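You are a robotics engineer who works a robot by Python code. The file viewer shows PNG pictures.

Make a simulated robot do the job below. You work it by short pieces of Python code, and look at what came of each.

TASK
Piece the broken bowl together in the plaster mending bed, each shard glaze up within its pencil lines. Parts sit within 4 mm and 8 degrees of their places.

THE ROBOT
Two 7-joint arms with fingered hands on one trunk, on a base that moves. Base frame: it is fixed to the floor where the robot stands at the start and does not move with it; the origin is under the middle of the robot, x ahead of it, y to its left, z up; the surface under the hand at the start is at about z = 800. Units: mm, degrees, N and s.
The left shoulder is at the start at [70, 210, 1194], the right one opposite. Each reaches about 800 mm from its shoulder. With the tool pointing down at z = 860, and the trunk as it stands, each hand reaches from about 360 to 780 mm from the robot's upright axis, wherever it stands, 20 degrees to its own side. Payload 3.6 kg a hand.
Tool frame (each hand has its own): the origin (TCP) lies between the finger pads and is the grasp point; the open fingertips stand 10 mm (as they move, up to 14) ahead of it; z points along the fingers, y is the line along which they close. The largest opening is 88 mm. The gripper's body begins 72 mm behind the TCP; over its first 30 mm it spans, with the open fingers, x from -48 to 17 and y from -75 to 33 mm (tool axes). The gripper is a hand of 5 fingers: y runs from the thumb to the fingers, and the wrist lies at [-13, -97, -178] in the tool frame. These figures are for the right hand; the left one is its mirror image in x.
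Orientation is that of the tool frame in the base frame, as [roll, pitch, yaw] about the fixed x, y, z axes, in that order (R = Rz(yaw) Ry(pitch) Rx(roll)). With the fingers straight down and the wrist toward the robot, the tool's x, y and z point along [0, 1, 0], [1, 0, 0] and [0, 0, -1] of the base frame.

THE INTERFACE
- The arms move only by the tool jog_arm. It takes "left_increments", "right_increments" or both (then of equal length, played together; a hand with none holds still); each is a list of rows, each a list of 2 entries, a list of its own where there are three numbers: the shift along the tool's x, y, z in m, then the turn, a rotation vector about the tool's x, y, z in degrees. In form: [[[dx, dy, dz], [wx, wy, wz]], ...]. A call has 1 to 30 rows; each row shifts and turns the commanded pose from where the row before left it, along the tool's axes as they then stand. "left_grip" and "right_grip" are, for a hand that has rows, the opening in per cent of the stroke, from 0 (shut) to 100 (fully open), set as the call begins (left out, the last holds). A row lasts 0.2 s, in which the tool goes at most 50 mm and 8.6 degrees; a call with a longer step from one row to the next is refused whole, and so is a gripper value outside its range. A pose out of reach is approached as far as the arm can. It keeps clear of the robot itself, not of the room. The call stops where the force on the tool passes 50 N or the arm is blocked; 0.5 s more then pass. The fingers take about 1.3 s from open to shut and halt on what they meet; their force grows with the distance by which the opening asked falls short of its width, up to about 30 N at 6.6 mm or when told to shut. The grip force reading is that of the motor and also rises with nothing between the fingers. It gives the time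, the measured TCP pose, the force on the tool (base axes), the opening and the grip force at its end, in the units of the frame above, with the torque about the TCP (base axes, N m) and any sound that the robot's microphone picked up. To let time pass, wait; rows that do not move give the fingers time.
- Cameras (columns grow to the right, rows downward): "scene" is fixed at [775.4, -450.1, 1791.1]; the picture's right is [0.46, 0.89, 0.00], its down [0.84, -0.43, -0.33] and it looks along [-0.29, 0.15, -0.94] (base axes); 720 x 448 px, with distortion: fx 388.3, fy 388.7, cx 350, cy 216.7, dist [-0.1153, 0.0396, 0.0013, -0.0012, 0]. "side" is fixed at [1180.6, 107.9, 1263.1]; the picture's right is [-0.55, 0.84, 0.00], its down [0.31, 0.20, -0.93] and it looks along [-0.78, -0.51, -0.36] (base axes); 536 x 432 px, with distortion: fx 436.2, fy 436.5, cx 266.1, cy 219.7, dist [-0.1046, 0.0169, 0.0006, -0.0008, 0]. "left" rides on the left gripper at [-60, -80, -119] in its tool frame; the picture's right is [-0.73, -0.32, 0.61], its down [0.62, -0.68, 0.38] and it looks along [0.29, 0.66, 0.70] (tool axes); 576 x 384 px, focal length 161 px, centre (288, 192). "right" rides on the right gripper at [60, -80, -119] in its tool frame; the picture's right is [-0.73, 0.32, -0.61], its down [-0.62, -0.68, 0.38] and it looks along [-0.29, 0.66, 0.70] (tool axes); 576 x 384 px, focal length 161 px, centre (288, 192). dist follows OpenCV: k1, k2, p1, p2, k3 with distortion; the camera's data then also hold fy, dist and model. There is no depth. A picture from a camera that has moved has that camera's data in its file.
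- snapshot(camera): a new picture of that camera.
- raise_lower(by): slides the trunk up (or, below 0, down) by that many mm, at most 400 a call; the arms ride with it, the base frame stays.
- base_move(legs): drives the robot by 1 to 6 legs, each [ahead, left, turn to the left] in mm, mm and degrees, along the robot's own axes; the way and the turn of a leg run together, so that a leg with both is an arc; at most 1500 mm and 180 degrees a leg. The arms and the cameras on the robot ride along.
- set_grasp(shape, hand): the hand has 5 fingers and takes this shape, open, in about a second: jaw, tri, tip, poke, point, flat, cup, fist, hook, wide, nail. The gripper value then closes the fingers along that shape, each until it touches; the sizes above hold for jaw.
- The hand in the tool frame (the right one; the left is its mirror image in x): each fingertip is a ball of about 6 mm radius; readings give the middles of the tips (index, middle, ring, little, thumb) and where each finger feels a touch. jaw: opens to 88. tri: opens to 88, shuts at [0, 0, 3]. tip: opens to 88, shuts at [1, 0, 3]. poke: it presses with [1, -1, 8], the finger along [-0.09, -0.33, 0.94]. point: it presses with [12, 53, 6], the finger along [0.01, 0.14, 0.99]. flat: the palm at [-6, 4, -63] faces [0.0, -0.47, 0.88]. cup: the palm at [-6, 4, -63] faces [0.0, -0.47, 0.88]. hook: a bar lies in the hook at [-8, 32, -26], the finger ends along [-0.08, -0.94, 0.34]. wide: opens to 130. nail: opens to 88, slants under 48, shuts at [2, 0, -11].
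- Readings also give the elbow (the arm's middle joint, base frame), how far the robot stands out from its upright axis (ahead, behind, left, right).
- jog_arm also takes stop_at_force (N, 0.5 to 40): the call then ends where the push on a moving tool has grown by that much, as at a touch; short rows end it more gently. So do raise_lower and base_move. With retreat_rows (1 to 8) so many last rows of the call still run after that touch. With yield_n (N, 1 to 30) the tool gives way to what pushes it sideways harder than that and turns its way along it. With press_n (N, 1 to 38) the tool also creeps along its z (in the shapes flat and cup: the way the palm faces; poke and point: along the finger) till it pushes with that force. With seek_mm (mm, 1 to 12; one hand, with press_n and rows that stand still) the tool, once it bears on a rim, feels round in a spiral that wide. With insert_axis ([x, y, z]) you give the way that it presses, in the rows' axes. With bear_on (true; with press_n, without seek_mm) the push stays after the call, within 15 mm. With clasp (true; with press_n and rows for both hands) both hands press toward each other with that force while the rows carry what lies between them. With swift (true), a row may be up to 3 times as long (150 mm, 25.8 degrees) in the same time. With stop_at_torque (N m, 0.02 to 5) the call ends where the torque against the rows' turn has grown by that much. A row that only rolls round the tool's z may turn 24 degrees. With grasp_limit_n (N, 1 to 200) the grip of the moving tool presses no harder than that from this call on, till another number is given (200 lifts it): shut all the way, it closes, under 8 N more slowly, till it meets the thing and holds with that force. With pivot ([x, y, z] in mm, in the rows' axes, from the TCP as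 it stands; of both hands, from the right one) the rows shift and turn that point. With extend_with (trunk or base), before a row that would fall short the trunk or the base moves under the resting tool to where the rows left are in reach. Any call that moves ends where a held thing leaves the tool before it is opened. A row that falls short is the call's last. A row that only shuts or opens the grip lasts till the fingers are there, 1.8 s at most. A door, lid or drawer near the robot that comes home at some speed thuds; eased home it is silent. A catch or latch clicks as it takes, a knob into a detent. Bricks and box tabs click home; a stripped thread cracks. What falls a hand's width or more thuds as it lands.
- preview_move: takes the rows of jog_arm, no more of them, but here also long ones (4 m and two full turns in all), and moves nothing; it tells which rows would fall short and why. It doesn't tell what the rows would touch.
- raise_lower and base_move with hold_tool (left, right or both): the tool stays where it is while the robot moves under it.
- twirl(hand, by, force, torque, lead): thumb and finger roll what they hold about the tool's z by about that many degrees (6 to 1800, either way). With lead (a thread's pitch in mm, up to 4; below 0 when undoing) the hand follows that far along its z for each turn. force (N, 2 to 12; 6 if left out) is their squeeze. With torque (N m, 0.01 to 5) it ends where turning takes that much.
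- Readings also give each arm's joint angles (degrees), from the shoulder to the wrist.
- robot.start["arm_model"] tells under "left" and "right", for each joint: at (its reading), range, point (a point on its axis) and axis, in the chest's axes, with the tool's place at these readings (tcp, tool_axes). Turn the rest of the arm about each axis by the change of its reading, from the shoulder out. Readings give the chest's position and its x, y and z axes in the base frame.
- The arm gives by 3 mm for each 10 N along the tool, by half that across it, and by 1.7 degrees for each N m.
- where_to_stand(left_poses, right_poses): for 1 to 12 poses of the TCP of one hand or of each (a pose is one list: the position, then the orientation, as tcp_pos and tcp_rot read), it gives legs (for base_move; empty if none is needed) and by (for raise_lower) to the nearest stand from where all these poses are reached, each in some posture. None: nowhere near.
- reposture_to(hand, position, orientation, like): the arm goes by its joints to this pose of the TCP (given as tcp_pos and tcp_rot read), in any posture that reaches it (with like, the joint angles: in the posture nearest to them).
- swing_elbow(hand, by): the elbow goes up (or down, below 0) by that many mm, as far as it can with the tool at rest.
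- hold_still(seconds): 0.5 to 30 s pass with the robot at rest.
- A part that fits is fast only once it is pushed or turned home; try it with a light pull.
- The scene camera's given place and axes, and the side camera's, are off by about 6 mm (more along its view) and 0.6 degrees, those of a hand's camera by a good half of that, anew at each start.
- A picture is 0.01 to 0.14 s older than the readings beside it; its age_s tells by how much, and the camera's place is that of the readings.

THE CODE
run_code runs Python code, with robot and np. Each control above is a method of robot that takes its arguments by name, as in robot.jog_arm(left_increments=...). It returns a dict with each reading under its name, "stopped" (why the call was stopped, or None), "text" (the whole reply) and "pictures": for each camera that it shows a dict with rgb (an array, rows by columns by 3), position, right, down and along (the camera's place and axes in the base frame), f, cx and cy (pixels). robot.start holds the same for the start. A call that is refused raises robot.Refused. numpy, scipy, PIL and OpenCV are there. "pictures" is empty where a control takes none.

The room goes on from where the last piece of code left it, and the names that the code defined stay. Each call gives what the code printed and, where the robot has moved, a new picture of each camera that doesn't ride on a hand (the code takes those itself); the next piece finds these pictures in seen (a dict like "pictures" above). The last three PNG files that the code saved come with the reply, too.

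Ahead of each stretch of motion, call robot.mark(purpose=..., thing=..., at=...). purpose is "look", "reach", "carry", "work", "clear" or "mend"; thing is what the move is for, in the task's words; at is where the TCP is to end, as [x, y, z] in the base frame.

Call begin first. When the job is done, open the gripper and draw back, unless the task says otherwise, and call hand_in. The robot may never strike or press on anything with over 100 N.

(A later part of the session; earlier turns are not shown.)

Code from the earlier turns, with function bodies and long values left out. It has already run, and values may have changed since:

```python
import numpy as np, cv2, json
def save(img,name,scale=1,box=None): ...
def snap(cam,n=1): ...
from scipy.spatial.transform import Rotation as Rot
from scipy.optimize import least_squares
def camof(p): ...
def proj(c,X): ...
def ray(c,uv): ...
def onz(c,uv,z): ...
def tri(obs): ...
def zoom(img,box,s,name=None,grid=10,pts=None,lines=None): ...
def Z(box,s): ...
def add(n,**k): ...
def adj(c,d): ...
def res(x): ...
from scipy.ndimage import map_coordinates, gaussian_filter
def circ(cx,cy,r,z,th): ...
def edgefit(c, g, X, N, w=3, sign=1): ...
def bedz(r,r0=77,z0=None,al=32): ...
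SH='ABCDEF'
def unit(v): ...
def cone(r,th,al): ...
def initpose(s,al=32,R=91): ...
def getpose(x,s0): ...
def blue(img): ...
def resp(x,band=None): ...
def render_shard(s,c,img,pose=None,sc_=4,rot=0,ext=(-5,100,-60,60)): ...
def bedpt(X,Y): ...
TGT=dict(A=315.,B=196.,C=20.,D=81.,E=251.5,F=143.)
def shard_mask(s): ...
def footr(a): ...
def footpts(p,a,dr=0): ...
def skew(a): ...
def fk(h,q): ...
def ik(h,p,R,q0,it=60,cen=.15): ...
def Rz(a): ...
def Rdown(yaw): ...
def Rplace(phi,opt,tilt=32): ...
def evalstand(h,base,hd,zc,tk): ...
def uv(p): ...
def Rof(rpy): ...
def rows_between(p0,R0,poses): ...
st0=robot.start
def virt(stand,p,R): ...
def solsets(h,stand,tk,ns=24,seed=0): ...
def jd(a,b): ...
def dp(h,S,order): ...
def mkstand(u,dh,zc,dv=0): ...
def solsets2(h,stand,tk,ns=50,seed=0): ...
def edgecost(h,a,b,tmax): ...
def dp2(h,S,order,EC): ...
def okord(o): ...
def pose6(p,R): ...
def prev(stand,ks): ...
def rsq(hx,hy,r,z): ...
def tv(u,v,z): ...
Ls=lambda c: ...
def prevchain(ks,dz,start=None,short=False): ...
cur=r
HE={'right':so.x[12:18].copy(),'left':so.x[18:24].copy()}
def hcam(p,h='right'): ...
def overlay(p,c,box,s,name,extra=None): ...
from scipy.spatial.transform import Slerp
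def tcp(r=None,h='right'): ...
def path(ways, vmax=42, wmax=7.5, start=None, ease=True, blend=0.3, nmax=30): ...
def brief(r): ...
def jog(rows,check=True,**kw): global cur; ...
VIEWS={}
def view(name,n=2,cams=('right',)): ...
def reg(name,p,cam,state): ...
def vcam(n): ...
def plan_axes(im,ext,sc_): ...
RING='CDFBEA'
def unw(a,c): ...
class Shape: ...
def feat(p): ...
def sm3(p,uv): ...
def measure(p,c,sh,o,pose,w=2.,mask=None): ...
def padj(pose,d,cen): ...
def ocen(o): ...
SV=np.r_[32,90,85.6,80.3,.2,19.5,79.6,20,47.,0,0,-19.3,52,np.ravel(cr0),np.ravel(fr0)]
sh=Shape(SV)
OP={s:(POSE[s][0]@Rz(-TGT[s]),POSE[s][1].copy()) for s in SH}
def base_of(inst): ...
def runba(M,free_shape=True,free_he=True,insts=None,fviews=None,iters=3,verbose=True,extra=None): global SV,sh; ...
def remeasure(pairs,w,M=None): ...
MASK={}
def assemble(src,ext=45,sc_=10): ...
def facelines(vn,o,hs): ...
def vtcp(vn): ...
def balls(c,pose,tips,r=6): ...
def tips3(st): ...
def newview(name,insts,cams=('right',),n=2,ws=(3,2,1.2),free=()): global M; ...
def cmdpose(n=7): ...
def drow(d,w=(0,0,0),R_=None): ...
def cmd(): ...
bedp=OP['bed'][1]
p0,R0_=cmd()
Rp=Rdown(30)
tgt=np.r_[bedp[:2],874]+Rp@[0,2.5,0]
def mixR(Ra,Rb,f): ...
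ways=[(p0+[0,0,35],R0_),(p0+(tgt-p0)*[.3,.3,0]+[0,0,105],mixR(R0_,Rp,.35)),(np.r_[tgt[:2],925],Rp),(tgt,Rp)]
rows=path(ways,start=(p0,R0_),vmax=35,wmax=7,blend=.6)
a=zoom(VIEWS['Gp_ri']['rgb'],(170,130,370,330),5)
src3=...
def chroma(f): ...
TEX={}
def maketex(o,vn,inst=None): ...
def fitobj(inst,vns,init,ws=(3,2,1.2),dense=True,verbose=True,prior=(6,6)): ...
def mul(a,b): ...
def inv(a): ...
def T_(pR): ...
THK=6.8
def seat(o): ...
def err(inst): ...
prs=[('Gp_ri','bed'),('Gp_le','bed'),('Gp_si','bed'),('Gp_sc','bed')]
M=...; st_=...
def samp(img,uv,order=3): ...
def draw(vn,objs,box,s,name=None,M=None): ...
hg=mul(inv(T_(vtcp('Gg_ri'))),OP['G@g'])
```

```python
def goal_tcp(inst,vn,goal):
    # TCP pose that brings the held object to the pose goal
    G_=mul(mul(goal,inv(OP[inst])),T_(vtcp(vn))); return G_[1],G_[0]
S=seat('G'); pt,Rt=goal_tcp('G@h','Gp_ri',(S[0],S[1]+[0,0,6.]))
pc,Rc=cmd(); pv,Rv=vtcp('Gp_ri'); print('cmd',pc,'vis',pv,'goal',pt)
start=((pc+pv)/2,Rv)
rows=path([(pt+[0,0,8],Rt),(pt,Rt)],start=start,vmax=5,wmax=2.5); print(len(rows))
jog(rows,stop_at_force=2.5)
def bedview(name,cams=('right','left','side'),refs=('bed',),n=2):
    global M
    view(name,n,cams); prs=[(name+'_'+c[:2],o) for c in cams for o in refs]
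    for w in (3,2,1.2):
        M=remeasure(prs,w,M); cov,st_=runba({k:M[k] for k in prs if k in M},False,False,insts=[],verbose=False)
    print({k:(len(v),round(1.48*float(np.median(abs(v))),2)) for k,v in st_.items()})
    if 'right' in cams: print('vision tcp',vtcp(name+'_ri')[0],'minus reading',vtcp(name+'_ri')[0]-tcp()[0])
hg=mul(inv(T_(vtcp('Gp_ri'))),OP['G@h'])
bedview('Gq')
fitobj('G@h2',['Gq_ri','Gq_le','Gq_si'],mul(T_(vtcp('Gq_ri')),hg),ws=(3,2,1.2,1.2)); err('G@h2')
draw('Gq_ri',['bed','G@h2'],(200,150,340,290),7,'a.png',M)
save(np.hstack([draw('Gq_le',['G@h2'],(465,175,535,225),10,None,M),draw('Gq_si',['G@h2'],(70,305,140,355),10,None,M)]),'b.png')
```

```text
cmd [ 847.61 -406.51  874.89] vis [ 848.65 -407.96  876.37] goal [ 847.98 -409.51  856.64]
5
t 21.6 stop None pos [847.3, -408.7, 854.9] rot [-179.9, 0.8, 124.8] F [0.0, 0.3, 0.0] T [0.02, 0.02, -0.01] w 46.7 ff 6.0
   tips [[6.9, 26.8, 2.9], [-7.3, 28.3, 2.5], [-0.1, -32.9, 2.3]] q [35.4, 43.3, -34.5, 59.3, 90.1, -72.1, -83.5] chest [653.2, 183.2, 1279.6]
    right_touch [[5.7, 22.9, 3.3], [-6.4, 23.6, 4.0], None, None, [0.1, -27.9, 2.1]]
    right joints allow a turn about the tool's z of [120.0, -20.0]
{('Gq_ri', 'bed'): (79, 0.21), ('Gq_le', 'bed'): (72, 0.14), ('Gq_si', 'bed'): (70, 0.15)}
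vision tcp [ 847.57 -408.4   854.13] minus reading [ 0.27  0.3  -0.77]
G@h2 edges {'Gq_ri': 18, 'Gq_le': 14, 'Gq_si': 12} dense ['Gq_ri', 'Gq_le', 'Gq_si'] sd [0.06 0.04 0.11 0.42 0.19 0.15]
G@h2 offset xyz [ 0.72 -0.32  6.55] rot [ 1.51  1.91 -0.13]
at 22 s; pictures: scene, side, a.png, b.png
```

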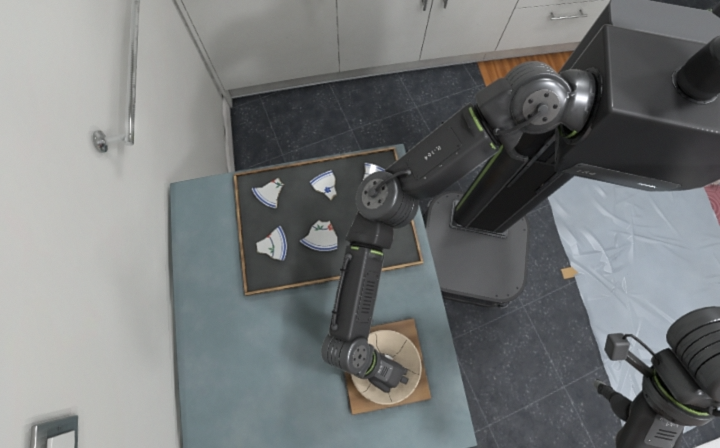

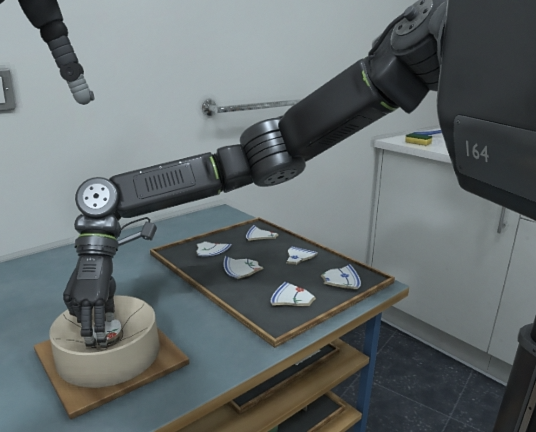

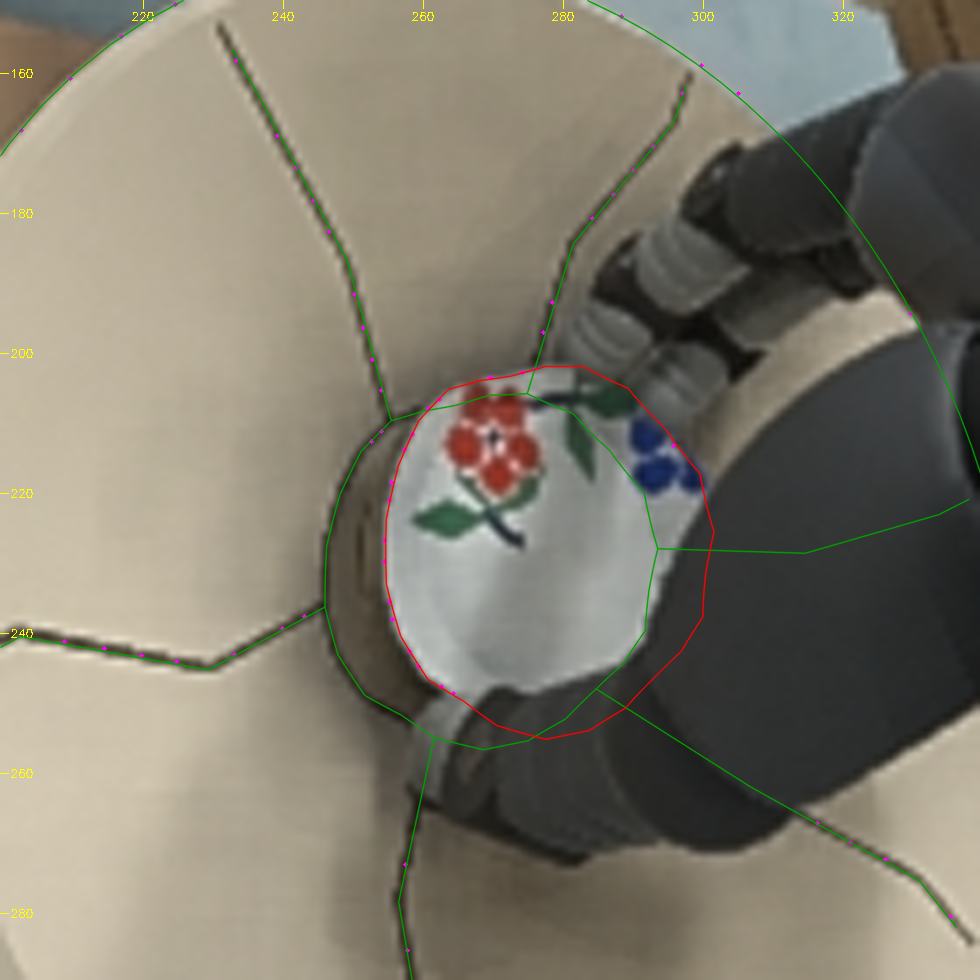

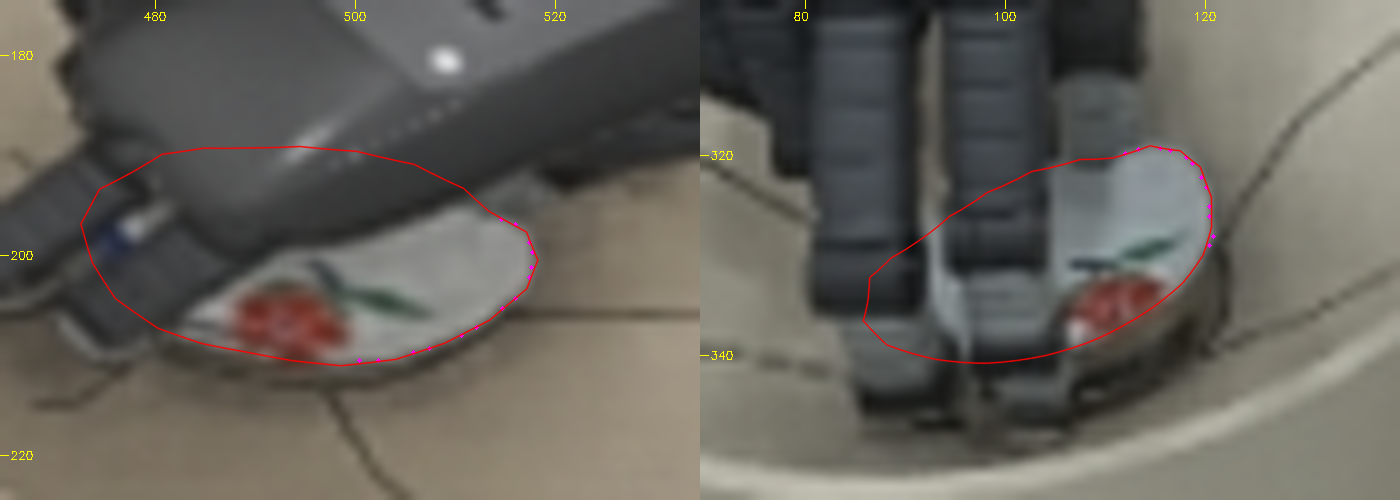

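```python
for a,b in [('Gg_ri','G@g'),('Gp_ri','G@h'),('Gq_ri','G@h2')]:
    h_=mul(inv(T_(vtcp(a))),OP[b]); print(h_[0]@ocen('G')+h_[1])
robot.mark(purpose="clear",thing="foot shard of the bowl",at=[847,-409,860])
jog([drow([-.3,0,.8]),drow([0,0,1.2]),drow([0,0,2]),drow([0,0,3])],right_grip=66)
bedview('Gr')
S=seat('G'); fitobj('G@b',['Gr_ri','Gr_le','Gr_si'],S,ws=(3,2,1.2,1.2)); err('G@b')
draw('Gr_ri',['bed','G@b'],(200,150,340,290),7,'a.png',M)
save(np.hstack([draw('Gr_le',['G@b'],(465,175,535,225),10,None,M),draw('Gr_si',['G@b'],(70,305,140,355),10,None,M)]),'b.png')
```

```text
[ 2.04 -2.52  0.16]
[ 1.61 -1.48  2.57]
[-0.25 -1.38 -0.47]
t 23.8 stop None pos [846.9, -408.8, 862.5] rot [-179.9, 0.8, 124.8] F [0.1, -0.3, 0.7] T [-0.01, 0.03, 0.01] w 58.5 ff 0.0
   tips [[7.5, 35.2, 2.9], [-7.5, 34.6, 2.5], [-0.4, -36.6, 2.5]] q [35.4, 44.0, -34.3, 60.6, 90.2, -72.5, -82.5] chest [653.1, 183.3, 1279.6]
    right joints allow a turn about the tool's z of [120.0, -20.0]
{('Gr_ri', 'bed'): (84, 0.23), ('Gr_le', 'bed'): (79, 0.16), ('Gr_si', 'bed'): (71, 0.16)}
vision tcp [ 847.51 -408.6   862.31] minus reading [ 0.61  0.2  -0.19]
G@b edges {'Gr_ri': 26, 'Gr_le': 17, 'Gr_si': 16} dense ['Gr_ri', 'Gr_le', 'Gr_si'] sd [0.06 0.04 0.09 0.33 0.2  0.15]
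G@b offset xyz [-0.17  0.51 -1.78] rot [ 1.7   1.07 -1.01]
at 24 s; pictures: scene, side, a.png, b.png
```

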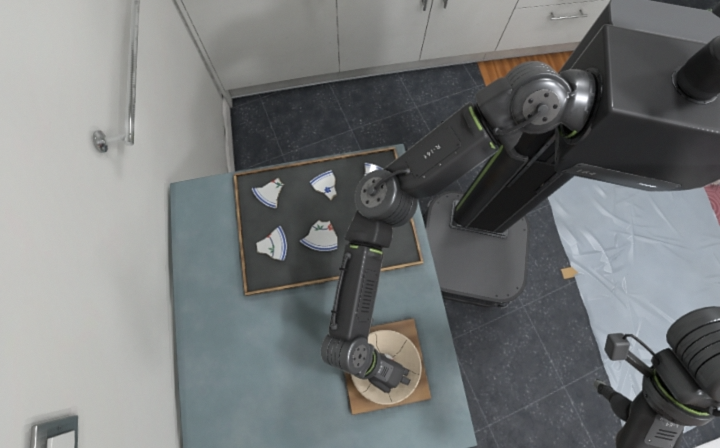

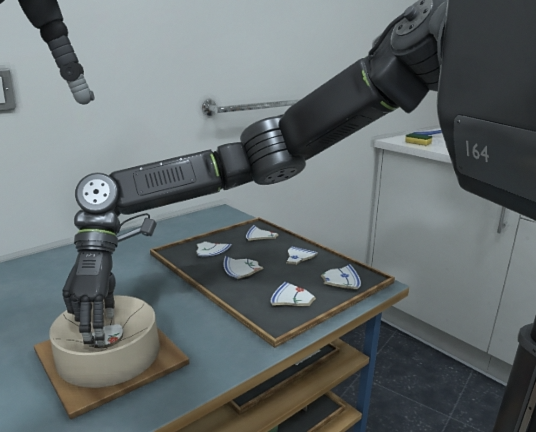

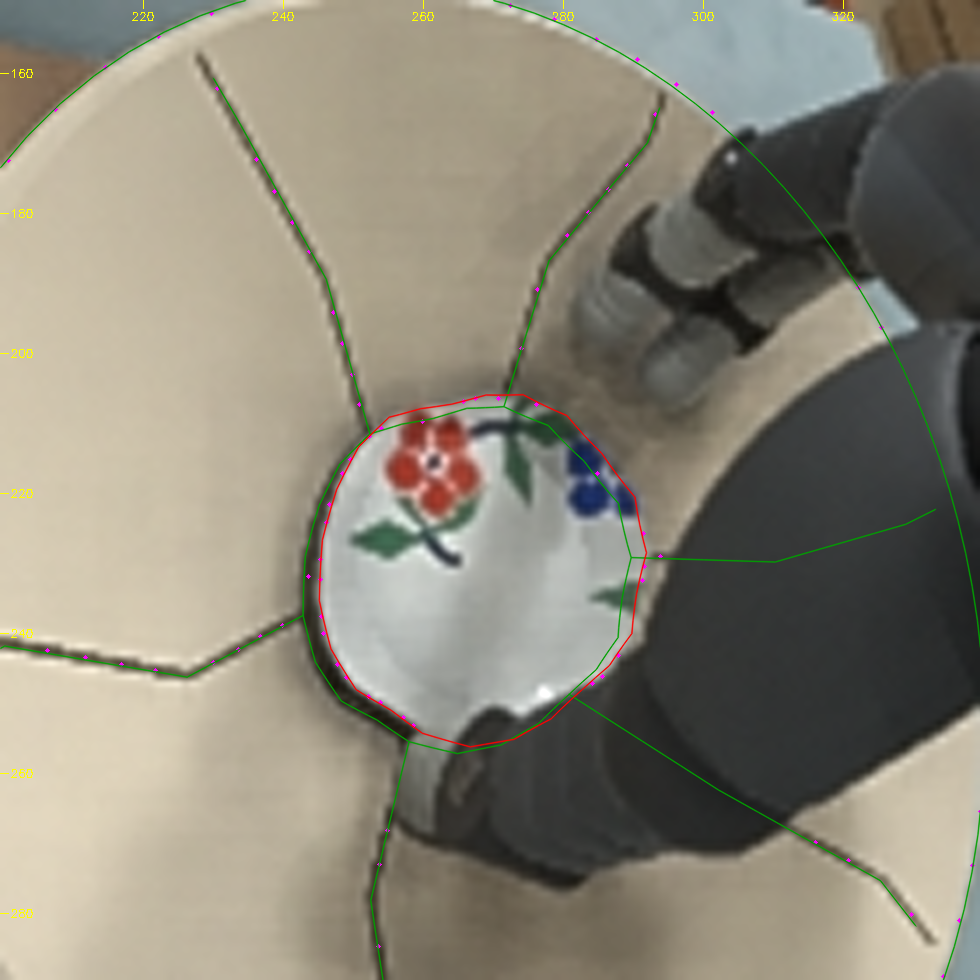

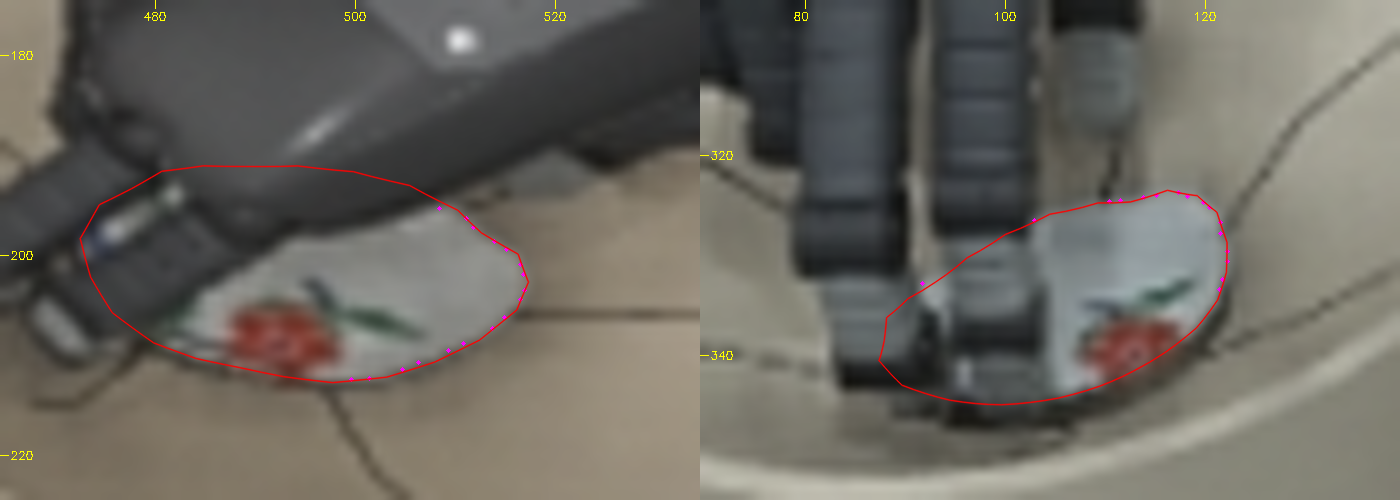

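```python
c=camof(st0['pictures']['right']); pp,Rr=tcp(st0); MOUNT=(Rr.T@c['R'].T,Rr.T@(c['pos']-pp)); print(MOUNT)
def camtcp(p):
    c=camof(p); Rr=c['R'].T@MOUNT[0].T; return c['pos']-Rr@MOUNT[1],Rr
for v,p in VIEWS.items():
    if p['cam']=='right':
        a=camtcp(p); b=tcp(p['state']); print(v,a[0]-b[0],np.degrees(Rot.from_matrix(a[1]@b[1].T).as_rotvec()),p['age_s'],p.get('d'))
```

```text
(array([[-0.73, -0.62, -0.29],
       [ 0.32, -0.68,  0.66],
       [-0.61,  0.38,  0.7 ]]), array([  58.8 ,  -79.41, -118.76]))
Gh_ri [1.26 1.87 1.09] [ 0.04 -0.02 -0.01] 0.021 [ 0.31  0.08  0.73 -0.05 -0.06 -0.05]
R0 [ 0. -0.  0.] [-0.  0.  0.] 0.041 [-0.15  0.1  -0.19  0.11  0.01 -0.02]
R1 [ 0.82 -0.12  0.44] [-0.18  0.03 -0.06] 0.035 [-0.12 -0.14 -0.67  0.03  0.06 -0.03]
R2 [-1.36  1.26 -0.22] [ 0.07 -0.08 -0.12] 0.034 [ 0.45 -0.69  0.18 -0.01 -0.07  0.04]
R3 [ 0.94  0.65 -1.33] [ 0.01  0.03 -0.27] 0.025 [-0.1   0.31 -0.11 -0.05  0.05  0.07]
Gd_ri [0.43 2.14 0.37] [ 0.02  0.06 -0.04] 0.019 [-0.24  0.34  0.08 -0.11 -0.03 -0.15]
Gg_ri [ 2.29  1.54 -0.15] [ 0.03  0.05 -0.14] 0.034 [ 0.67  0.52 -0.48 -0.13 -0.03 -0.12]
Gp_ri [-1.08  1.59 -1.35] [ 0.06  0.   -0.05] 0.045 [ 0.85  0.26  0.29  0.   -0.04 -0.02]
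Gq_ri [-0.31  0.17  1.32] [-0.14  0.07  0.  ] 0.044 [-0.39  0.1   0.74 -0.05 -0.01 -0.06]
Gr_ri [-0.44  0.33 -0.08] [-0.12 -0.1   0.13] 0.025 [ 0.18 -0.24  0.59  0.01 -0.03 -0.08]
at 24 s; pictures: none, as the robot has not moved
```

```python
ms=[(tcp(p['state'])[1].T@camof(p)['R'].T,tcp(p['state'])[1].T@(camof(p)['pos']-tcp(p['state'])[0])) for p in VIEWS.values() if p['cam']=='right']
mp=np.mean([m[1] for m in ms],0); print(mp,np.std([m[1] for m in ms],0))
MOUNT=(Rot.from_matrix([m[0] for m in ms]).mean().as_matrix(),(mp+[60,-80,-119])/2)
def vtcp(vn):
    c=vcam(vn); c0=adj(dict(c,pos=MOUNT[1],R=MOUNT[0].T),HE['right']); Rr=c['R'].T@c0['R']; return c['pos']-Rr@c0['pos'],Rr
keep=lambda k: not (k[1] in('G@g','G@h','G@h2')) and k!=('Gd_ri','G')
BAP=[k for k in M if keep(k)]
for w in (1.5,1.2):
    M=remeasure(BAP,w,M); cov,st_=runba({k:M[k] for k in BAP if k in M})
def report():
    print(SV[:13])
    for c in HE: print(c,HE[c],cov['he',c])
    print('bed',OP['bed'][1],cov['o','bed'])
report()
for s in SH:
    Rm,t=OP[s]; print(s,(cone(np.array([28,58,90]),np.radians(TGT[s]),sh.al)@Rm.T+t).ravel(),cov['o',s])
err('G@b')
for v,p in VIEWS.items():
    if p['cam']=='right': print(v,vtcp(v)[0]-tcp(p['state'])[0],p['d'])
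```

```text
[  59.84  -79.95 -118.75] [0.82 0.93 0.85]
n 3969 mad px 0.146
n 3952 mad px 0.141
[ 31.19  89.77  85.7   79.35  -0.22  19.5   79.83  20.    44.88  -0.3   -0.94 -18.4   50.51]
right [ 4.26 -3.07 -1.08  0.19 -0.11 -0.07] [0.81 0.6  0.89 0.05 0.06 0.06]
left [ 1.24  2.35  3.67 -0.11 -0.3   0.2 ] [0.96 0.83 1.08 0.07 0.08 0.07]
scene [ 0.85  8.44  1.84  0.17  0.73 -0.15] [1.61 1.77 1.38 0.1  0.09 0.07]
side [ 1.43 -1.16  0.03  0.09 -0.24  0.13] [0.99 1.28 0.95 0.04 0.06 0.05]
bed [ 845.76 -409.5   826.28] [0.44 0.47 1.23]
A [ 298.41 -437.41  813.93  312.65 -469.46  814.01  327.83 -503.64  814.1 ] [0.47 0.5  1.24 0.23 0.21 0.1 ]
B [ 401.8  -325.09  813.83  366.81 -327.43  813.85  329.49 -329.94  813.86] [0.4  0.41 1.23 0.37 0.31 0.17]
C [ 430.5  -226.11  813.77  410.23 -197.5   813.51  388.6  -166.98  813.23] [0.4  0.41 1.23 0.38 0.41 0.15]
D [ 442.01 -559.18  813.76  453.52 -526.06  813.67  465.8  -490.72  813.58] [0.47 0.48 1.23 0.21 0.24 0.16]
E [ 461.83 -381.57  813.95  489.39 -403.25  813.82  518.78 -426.38  813.68] [0.4  0.4  1.22 0.26 0.24 0.12]
F [ 526.89 -215.12  813.61  534.78 -249.28  813.17  543.21 -285.73  812.71] [0.4  0.4  1.23 0.37 0.44 0.15]
G@b offset xyz [ 0.21  0.31 -2.33] rot [-0.51  1.25 -1.67]
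Gh_ri [0.05 0.33 0.77] [ 0.22 -0.32  0.77 -0.02 -0.05  0.  ]
R0 [-0.1  -0.96 -0.29] [-0.28  0.3  -0.34  0.1   0.03 -0.01]
R1 [ 0.59 -0.52  0.5 ] [-0.24 -0.11 -0.64  0.04  0.07 -0.03]
R2 [-0.92 -0.4   0.27] [ 0.49 -0.73  0.05 -0.   -0.05  0.06]
R3 [ 0.57 -0.2  -1.49] [-0.08  0.35 -0.29 -0.05  0.07  0.09]
Gd_ri [-0.12  1.22  0.12] [-0.21 -0.1   0.08 -0.04 -0.01 -0.07]
Gg_ri [1.15 0.67 0.46] [ 0.62  0.1  -0.47 -0.07 -0.02 -0.03]
Gp_ri [ 0.34  0.4  -1.23] [ 0.58  0.29  0.05  0.04 -0.04  0.03]
Gq_ri [ 0.64 -0.03  0.45] [-0.63  0.16  0.44 -0.02  0.01 -0.  ]
Gr_ri [ 0.85  0.04 -0.34] [-0.03 -0.25  0.28  0.05 -0.01 -0.05]
at 24 s; pictures: none, as the robot has not moved
```

```python
THK=5.4
def com(o):
    ol=sh.outline(o)[:,:2]; xs=np.arange(-92,92,.5); X,Y=np.meshgrid(xs,xs); m=np.zeros(X.shape,np.uint8); cv2.fillPoly(m,[np.round((ol+92)*2).astype(np.int32)],1); m=m>0
    P3=sh.up(np.stack([X[m],Y[m]],1)); return P3.mean(0)-[0,0,THK/2],m.sum()*.25/np.cos(np.radians(sh.al))
def graspline(o,opt,pose):
    Rm,t=pose; i=RING.index(o); C=Rm@com(o)[0]+t
    inn=sh.up(np.vstack([np.linspace(a,b,20) for a,b in zip(sh.inn[i][:-1],sh.inn[i][1:])]))-[0,0,THK*.35]; inn=inn@Rm.T+t
    a,b=sh.span(i); rim=cone(sh.R,np.linspace(a,b,200),sh.al)@Rm.T+t
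    mid=(inn[0]+inn[-1])/2; d=unit((C-mid)*[1,1,0]); l=np.cross([0,0,1.],d)
    def touch(curve,lat,r,sg):
        q=curve-mid; dl=q@l-lat; ok=abs(dl)<r; v=(q@d)[ok]+sg*np.sqrt(r*r-dl[ok]**2); k=(sg*v).argmax(); return v[k],np.degrees(np.arcsin(dl[ok][k]/r)),curve[ok][k][2]
    if opt==2: fi=[touch(inn,x,5.2,-1) for x in(-7.4,7.4)]; th=[touch(rim,0,6.3,1)]
    else: fi=[touch(rim,x,5.8,1) for x in(-7.4,7.4)]; th=[touch(inn,0,5.6,-1)]
    sf,st=np.mean([f[0] for f in fi]),th[0][0]
    return dict(c=mid+d*(sf+st)/2,d=d,yaw=np.degrees(np.arctan2(d[1],d[0]))+(180 if opt==2 else 0),span=abs(sf-st),fi=fi,th=th,halfw=abs((inn[0]-mid)@l),C=C)
OPT=dict(F=2,D=2,B=2,C=1,E=1,A=1)
for s in 'FDBCEA':
    g=graspline(s,OPT[s],OP[s]); Rm=OP[s][0]; cm=com(s)[0]
    print(s,'c',g['c'],'yaw',round(g['yaw'],1),'span',round(g['span'],1),'halfw',round(g['halfw'],1),'fi',np.round(g['fi'],1).tolist(),'th',np.round(g['th'],1).tolist(),'com r,th',np.hypot(*cm[:2]).round(1),np.degrees(np.arctan2(cm[1],cm[0])).round(1),'area',round(com(s)[1]),'Cz',g['C'][2].round(1))
g=graspline('F',2,OP['F']); Rf=Rdown(g['yaw']); pf=np.r_[g['c'][:2],845.]
p0,R0_=cmd()
ways=[(p0+[0,0,55],R0_),(np.r_[(p0*.4+pf*.6)[:2],935],mixR(R0_,Rf,.6)),(pf+[0,0,45],Rf),(pf,Rf)]
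rows=path(ways,start=(p0,R0_),vmax=40,wmax=7.5,blend=.6); print(len(rows),robot.preview_move(right_increments=rows)['text'])
```

```text
F c [ 533.3  -249.24  814.07] yaw 101.2 span 87.6 halfw 14.0 fi [[-4.7, -28.2, 813.2], [-2.8, 4.7, 812.5]] th [[83.9, 0.5, 812.8]] com r,th 60.1 141.6 area 4654 Cz 812.4
D c [ 452.7 -527.2  813.7] yaw 251.7 span 89.6 halfw 12.0 fi [[-4.5, -3.9, 812.9], [-5.3, 6.2, 812.8]] th [[84.7, -0.9, 813.6]] com r,th 61.6 81.5 area 4542 Cz 812.9
B c [ 366.36 -327.16  813.44] yaw 4.8 span 86.0 halfw 11.2 fi [[-3.0, -23.4, 813.3], [-5.4, 14.5, 812.7]] th [[81.8, 1.5, 813.9]] com r,th 63.0 -164.2 area 3588 Cz 812.6
C c [ 413.27 -195.11  814.88] yaw 122.4 span 84.8 halfw 16.1 fi [[84.0, 2.5, 813.2], [84.0, -4.3, 813.3]] th [[-0.8, -2.4, 812.1]] com r,th 59.2 16.2 area 5397 Cz 813.2
E c [ 489.93 -400.25  814.61] yaw -34.2 span 88.1 halfw 14.2 fi [[85.6, 3.0, 813.8], [85.9, -3.2, 813.7]] th [[-2.4, -3.2, 812.4]] com r,th 59.1 -105.7 area 5346 Cz 813.4
A c [ 312.38 -469.28  813.78] yaw -67.2 span 85.9 halfw 11.9 fi [[83.4, 4.0, 814.3], [83.2, -2.1, 814.2]] th [[-2.6, 10.0, 812.3]] com r,th 62.5 -45.2 area 3928 Cz 812.9
12 every row is in reach
right fingertips at the last pose, as now bent (base frame): [[519.0, -216.0, 841.0], [533.0, -215.0, 841.0], [554.0, -251.0, 892.0], [564.0, -249.0, 899.0], [540.0, -286.0, 842.0]]
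at 24 s; pictures: scene, side
```

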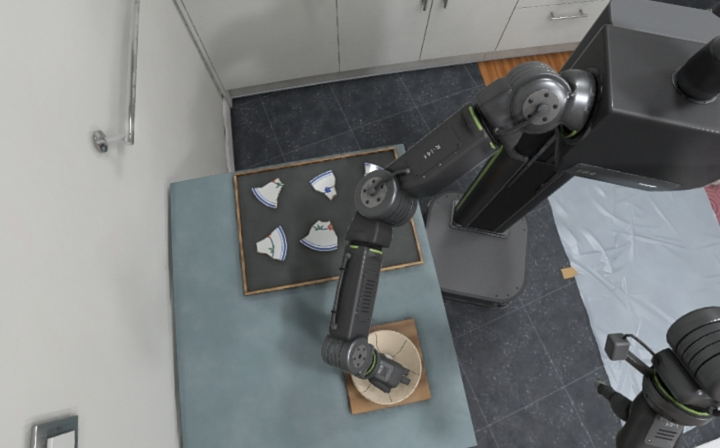

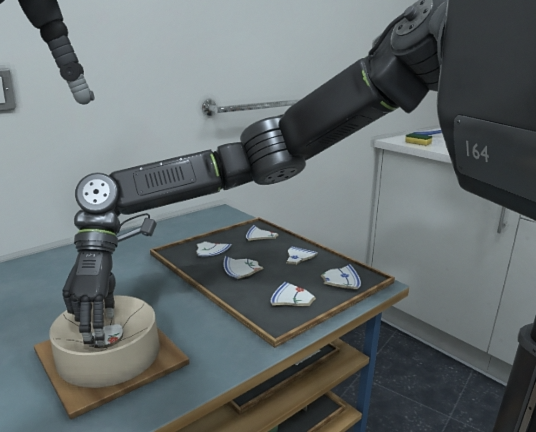

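```python
robot.mark(purpose="reach",thing="bowl shard with the red flower and leaves",at=[533,-249,817])
jog(rows[:1],check=False) if False else None
jog(rows,right_grip=95)
newview('Fh',['F','E','C','B'],n=3)
bedview('Fh',cams=('left','side','scene'))
fitobj('G@b',['Fh_le','Fh_si','Fh_sc','Gr_ri'],OP['G@b'],ws=(2,1.2,1.2)); err('G@b')
draw('Fh_ri',['F','E','C','B'],(100,100,400,384),3,'a.png',M)
save(np.hstack([draw('Fh_le',['G@b'],(465,175,535,225),10,None,M),draw('Fh_si',['G@b'],(70,305,140,355),10,None,M)]),'b.png')
```

```text
t 26.9 stop None pos [531.7, -249.4, 844.3] rot [179.9, 0.5, -168.6] F [0.2, -0.1, 1.4] T [0.01, -0.04, -0.01] w 83.7 ff 0.1
   tips [[7.9, 47.1, 2.3], [-6.3, 48.4, 3.3], [-0.6, -47.9, 2.2]] q [8.0, 89.1, -60.1, 105.3, 107.3, -64.0, -139.5] chest [651.5, 184.0, 1278.6]
    right joints allow a turn about the tool's z of [60.0, -40.0]
{('Fh_ri', 'F'): (54, 0.17), ('Fh_ri', 'E'): (11, 0.38), ('Fh_ri', 'C'): (45, 0.19), ('Fh_ri', 'B'): (30, 0.33)}
vision tcp [ 533.6  -250.21  845.04] [-179.86    0.23 -168.78] vs reading [ 1.9  -0.81  0.74]
{('Fh_le', 'bed'): (119, 0.17), ('Fh_si', 'bed'): (95, 0.15), ('Fh_sc', 'bed'): (113, 0.15)}
G@b edges {'Fh_le': 33, 'Fh_si': 30, 'Fh_sc': 34, 'Gr_ri': 27} dense ['Fh_le', 'Fh_si', 'Fh_sc', 'Gr_ri'] sd [0.06 0.03 0.08 0.26 0.2  0.14]
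G@b offset xyz [-0.35  0.6   0.09] rot [ 1.23  0.73 -1.29]
at 27 s; pictures: scene, side, a.png, b.png
```

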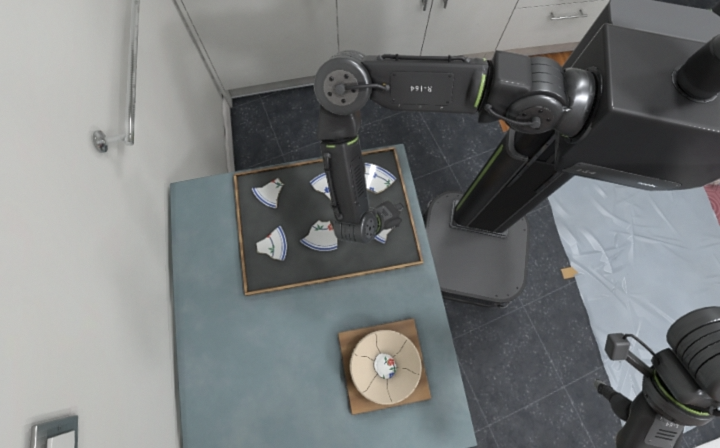

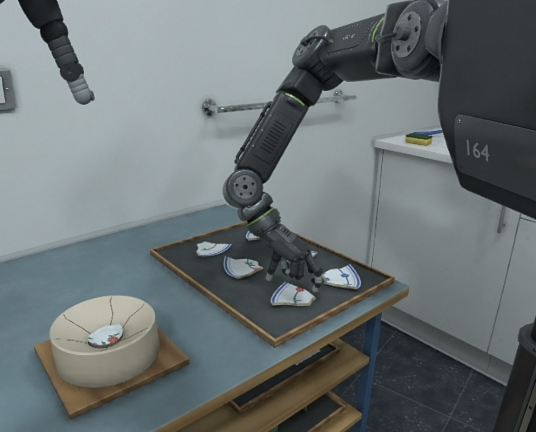

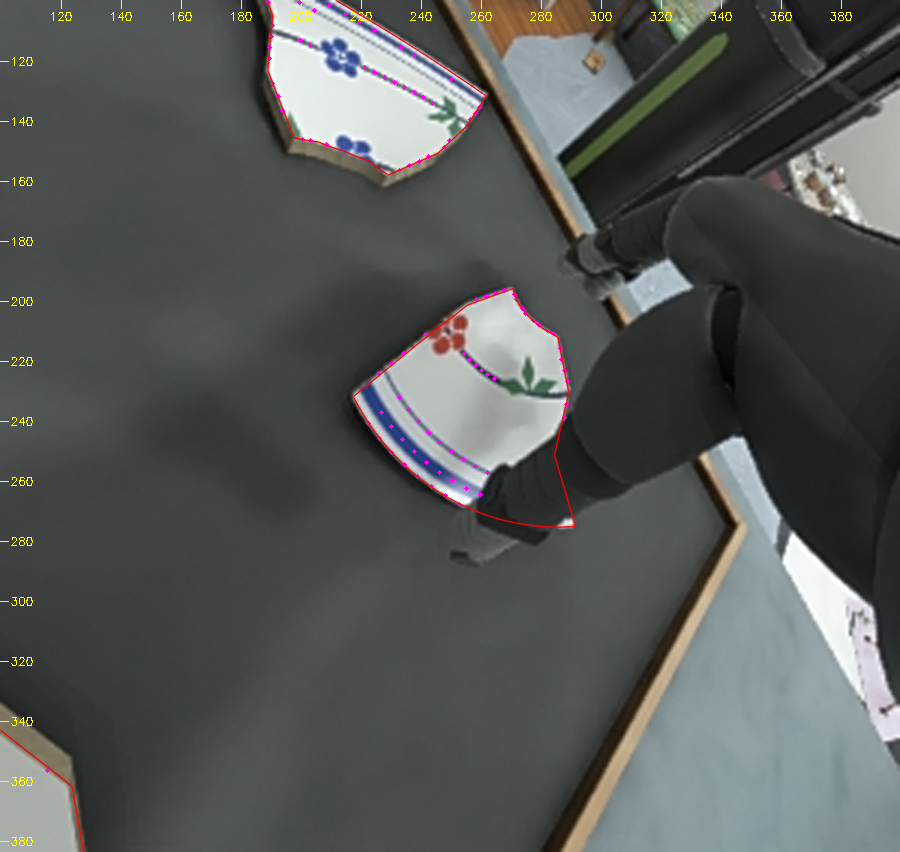

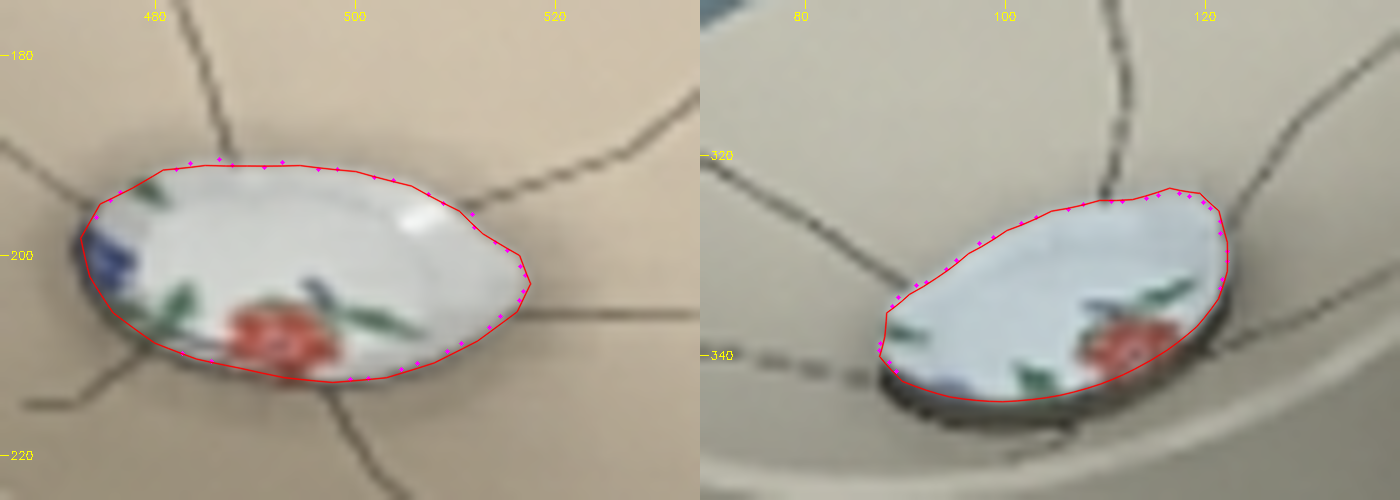

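```python
BAP+= [('Fh_ri',o) for o in 'FCB']+[('Fh_le','bed'),('Fh_si','bed'),('Fh_sc','bed'),('Fh_le','G@b'),('Fh_si','G@b')]
def fullba(ws=(2,1.5,1.2)):
    global M,cov,st_
    for w in ws:
        M=remeasure(BAP,w,M); cov,st_=runba({k:M[k] for k in BAP if k in M},iters=2)
    report()
fullba((2.5,2,1.5,1.2))
for s in SH:
    Rm,t=OP[s]; print(s,(cone(np.array([28,58,90]),np.radians(TGT[s]),sh.al)@Rm.T+t).ravel(),cov['o',s])
print(vtcp('Fh_ri')[0],tcp()[0],cmd()[0])
g=graspline('F',2,OP['F']); print(g)
c=vcam('Fh_ri'); Rf=Rdown(g['yaw'])
im=zoom(VIEWS['Fh_ri']['rgb'],(200,170,320,300),8,'a.png',lines=balls(c,(np.r_[g['c'][:2],817.5],Rf),tips3(cur))+facelines('Fh_ri','F',[(0,(255,0,0))]))
zoom(VIEWS['Fh_ri']['rgb'],(180,110,270,170),12,'b.png',lines=facelines('Fh_ri','C',[(0,(255,0,0)),(5.5,(0,255,0))]))
```

```text
n 4522 mad px 0.146
n 4525 mad px 0.146
n 4496 mad px 0.142
n 4484 mad px 0.14
[ 31.3   89.82  85.75  79.41  -0.12  19.5   79.89  20.    45.01  -0.24  -0.93 -18.39  50.61]
right [ 4.4  -3.01 -1.24  0.2  -0.09 -0.12] [0.79 0.56 0.87 0.05 0.05 0.05]
left [ 1.06  2.63  3.66 -0.14 -0.3   0.22] [0.95 0.8  1.05 0.07 0.08 0.07]
scene [-0.19  8.88  1.57  0.14  0.66 -0.16] [1.51 1.6  1.37 0.09 0.09 0.06]
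side [ 1.16 -1.18 -0.47  0.1  -0.27  0.13] [0.96 1.25 0.93 0.04 0.06 0.04]
bed [ 845.82 -409.57  826.05] [0.41 0.44 1.22]
A [ 298.32 -436.99  813.88  312.56 -469.08  813.93  327.75 -503.31  814.  ] [0.42 0.43 1.23 0.22 0.2  0.1 ]
B [ 401.97 -324.89  813.81  366.95 -327.34  813.71  329.59 -329.94  813.59] [0.34 0.34 1.22 0.3  0.21 0.13]
C [ 430.65 -226.01  814.14  410.33 -197.38  813.85  388.65 -166.85  813.53] [0.35 0.35 1.22 0.22 0.21 0.13]
D [ 441.83 -559.08  813.76  453.4  -525.93  813.67  465.75 -490.57  813.57] [0.41 0.42 1.23 0.19 0.24 0.15]
E [ 461.71 -381.26  813.95  489.29 -402.98  813.82  518.7  -426.16  813.69] [0.34 0.34 1.22 0.25 0.24 0.11]
F [ 526.86 -214.81  813.77  534.67 -249.04  813.63  543.   -285.55  813.49] [0.35 0.35 1.22 0.23 0.27 0.14]
[ 533.68 -249.93  845.33] [ 531.7 -249.4  844.3] [ 532.74 -250.45  843.58]
{'c': array([ 533.03, -249.  ,  814.18]), 'd': array([ 0.19, -0.98, -0.  ]), 'yaw': np.float64(100.89314515187786), 'span': np.float64(87.84099440740711), 'fi': [(np.float64(-4.669564441313132), np.float64(-27.42466582197227), np.float64(813.1588573233382)), (np.float64(-2.938494271804848), np.float64(4.9876540071897235), np.float64(812.7904530561476))], 'th': [(np.float64(84.03696505084812), np.float64(-1.7213295718744264), np.float64(813.488786482108))], 'halfw': np.float64(13.948395147295209), 'C': array([ 533.46, -251.24,  812.84])}
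at 27 s; pictures: scene, side, a.png, b.png
```

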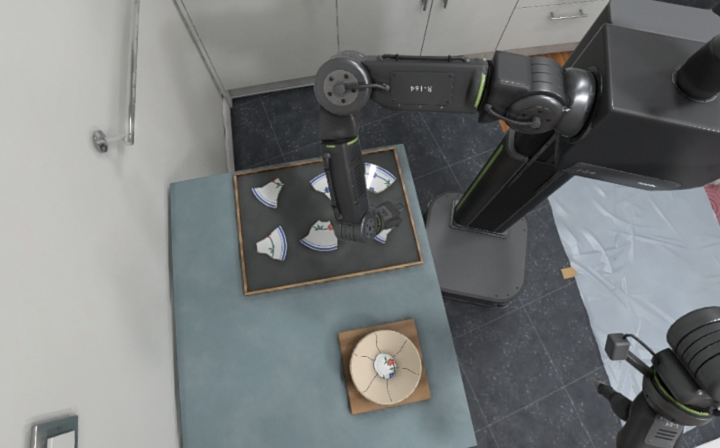

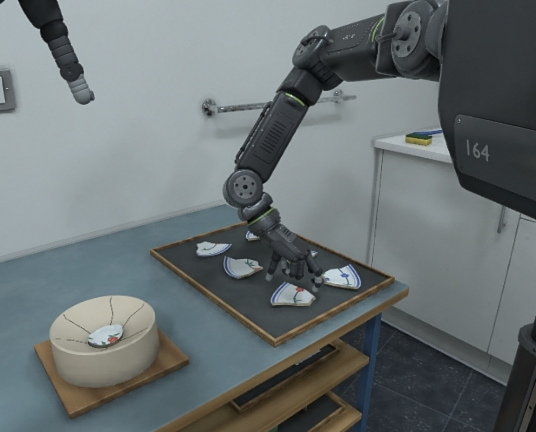

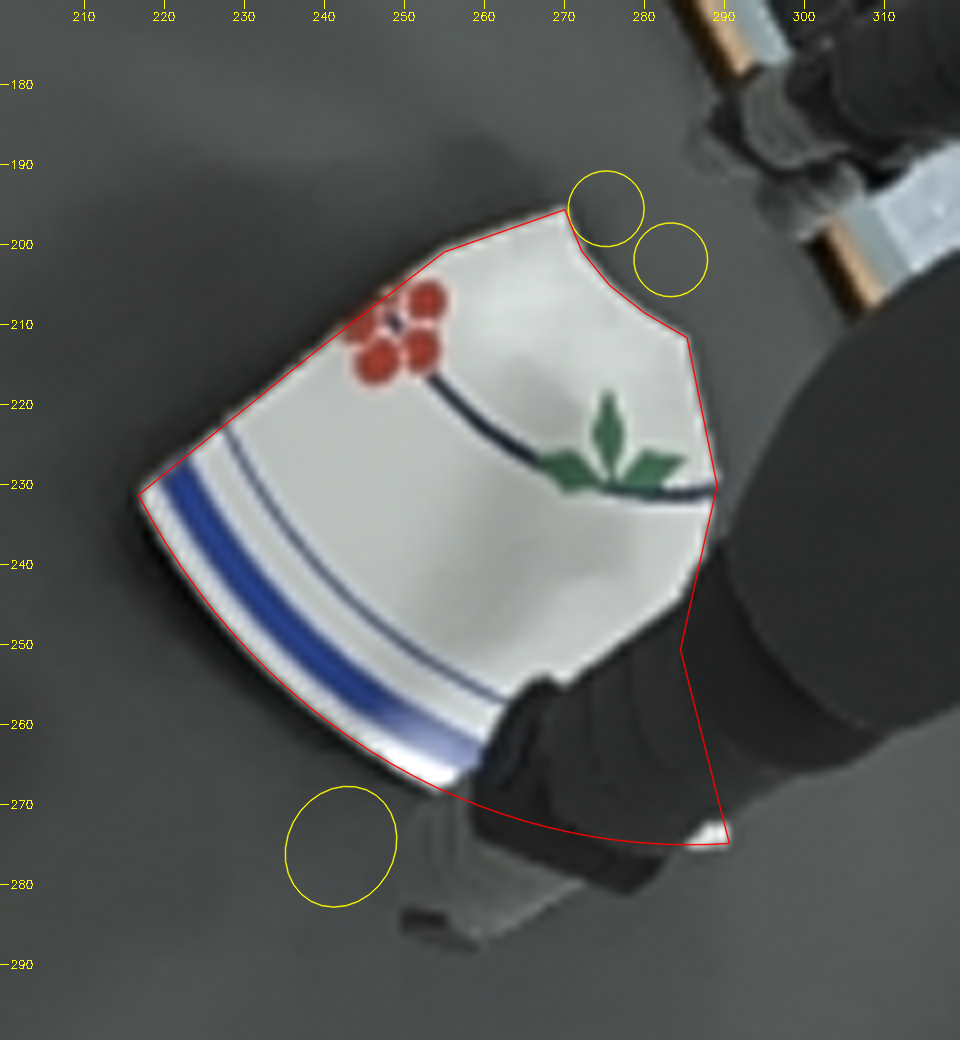

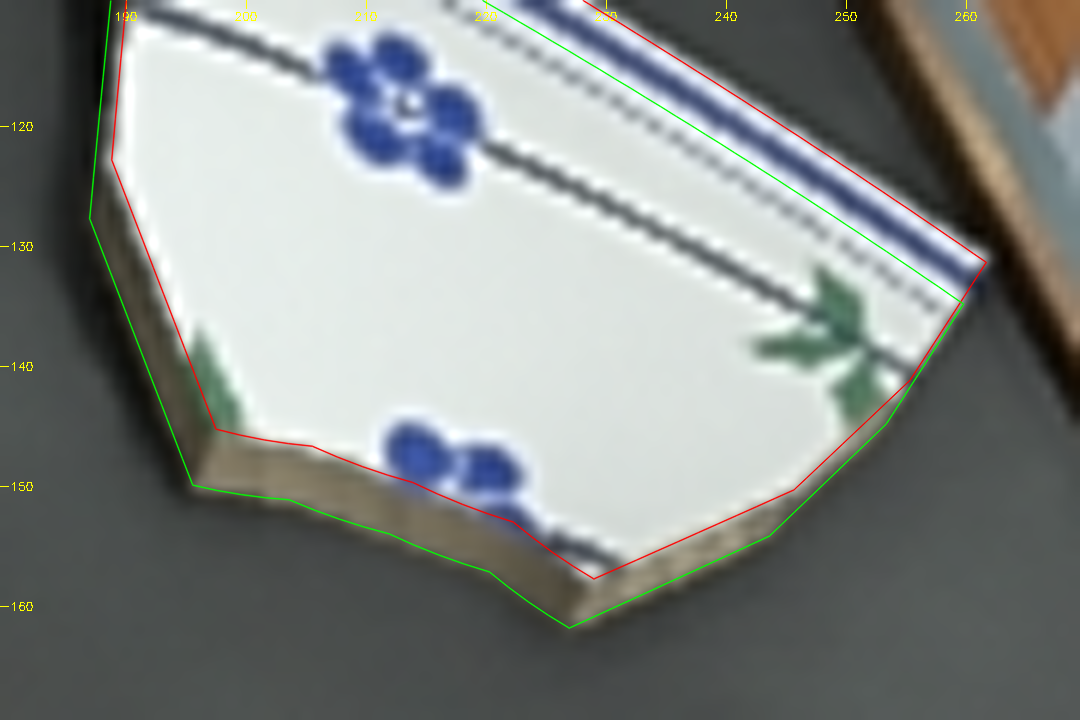

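```python
THK=5.7
def descend(s,vn,zend=816.0,force=3,bias=0.):
    g=graspline(s,OPT[s],OP[s]); Rf=Rdown(g['yaw']); pv,Rv=vtcp(vn); pc=cmd()[0]
    c=g['c']+Rf[:,1]*bias
    st=(np.r_[((pv+pc)/2)[:2],pc[2]],Rv)
    rows=path([(np.r_[c[:2],828],Rf),(np.r_[c[:2],822],Rf)],start=st,vmax=5,wmax=2,ease=False)
    n=int(np.ceil((822-zend)/2)); rows+=[[[0,0,(822-zend)/n/1000],[0,0,0]]]*n
    return jog(rows,stop_at_force=force),g
r,g=descend('F','Fh_ri')
newview('Fd',['C','B','F'],n=2)
print(g['c'],cmd()[0])
c=vcam('Fd_ri'); zoom(VIEWS['Fd_ri']['rgb'],(200,160,330,300),7,'a.png',lines=balls(c,vtcp('Fd_ri'),tips3(cur))+facelines('Fd_ri','F',[(0,(255,0,0))]))
```

```text
t 28.9 stop None pos [533.3, -249.2, 816.7] rot [-179.7, 0.0, -169.2] F [0.0, -0.3, 1.4] T [0.06, -0.03, -0.02] w 83.7 ff 0.0
   tips [[7.9, 47.1, 2.3], [-6.3, 48.4, 3.3], [-0.6, -47.9, 2.2]] q [7.3, 84.5, -60.6, 100.7, 105.0, -63.3, -139.7] chest [651.5, 183.9, 1278.6]
    right_touch [None, [-9.1, 50.0, 10.1], None, None, None]
    right joints allow a turn about the tool's z of [60.0, -110.0]
{('Fd_ri', 'C'): (48, 0.11), ('Fd_ri', 'B'): (22, 0.13), ('Fd_ri', 'F'): (43, 0.17)}
vision tcp [ 532.74 -249.91  816.87] [-179.69    0.03 -169.25] vs reading [-0.56 -0.71  0.17]
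[ 533.03 -248.98  814.09] [ 532.47 -249.47  816.2 ]
at 29 s; pictures: scene, side, a.png
```

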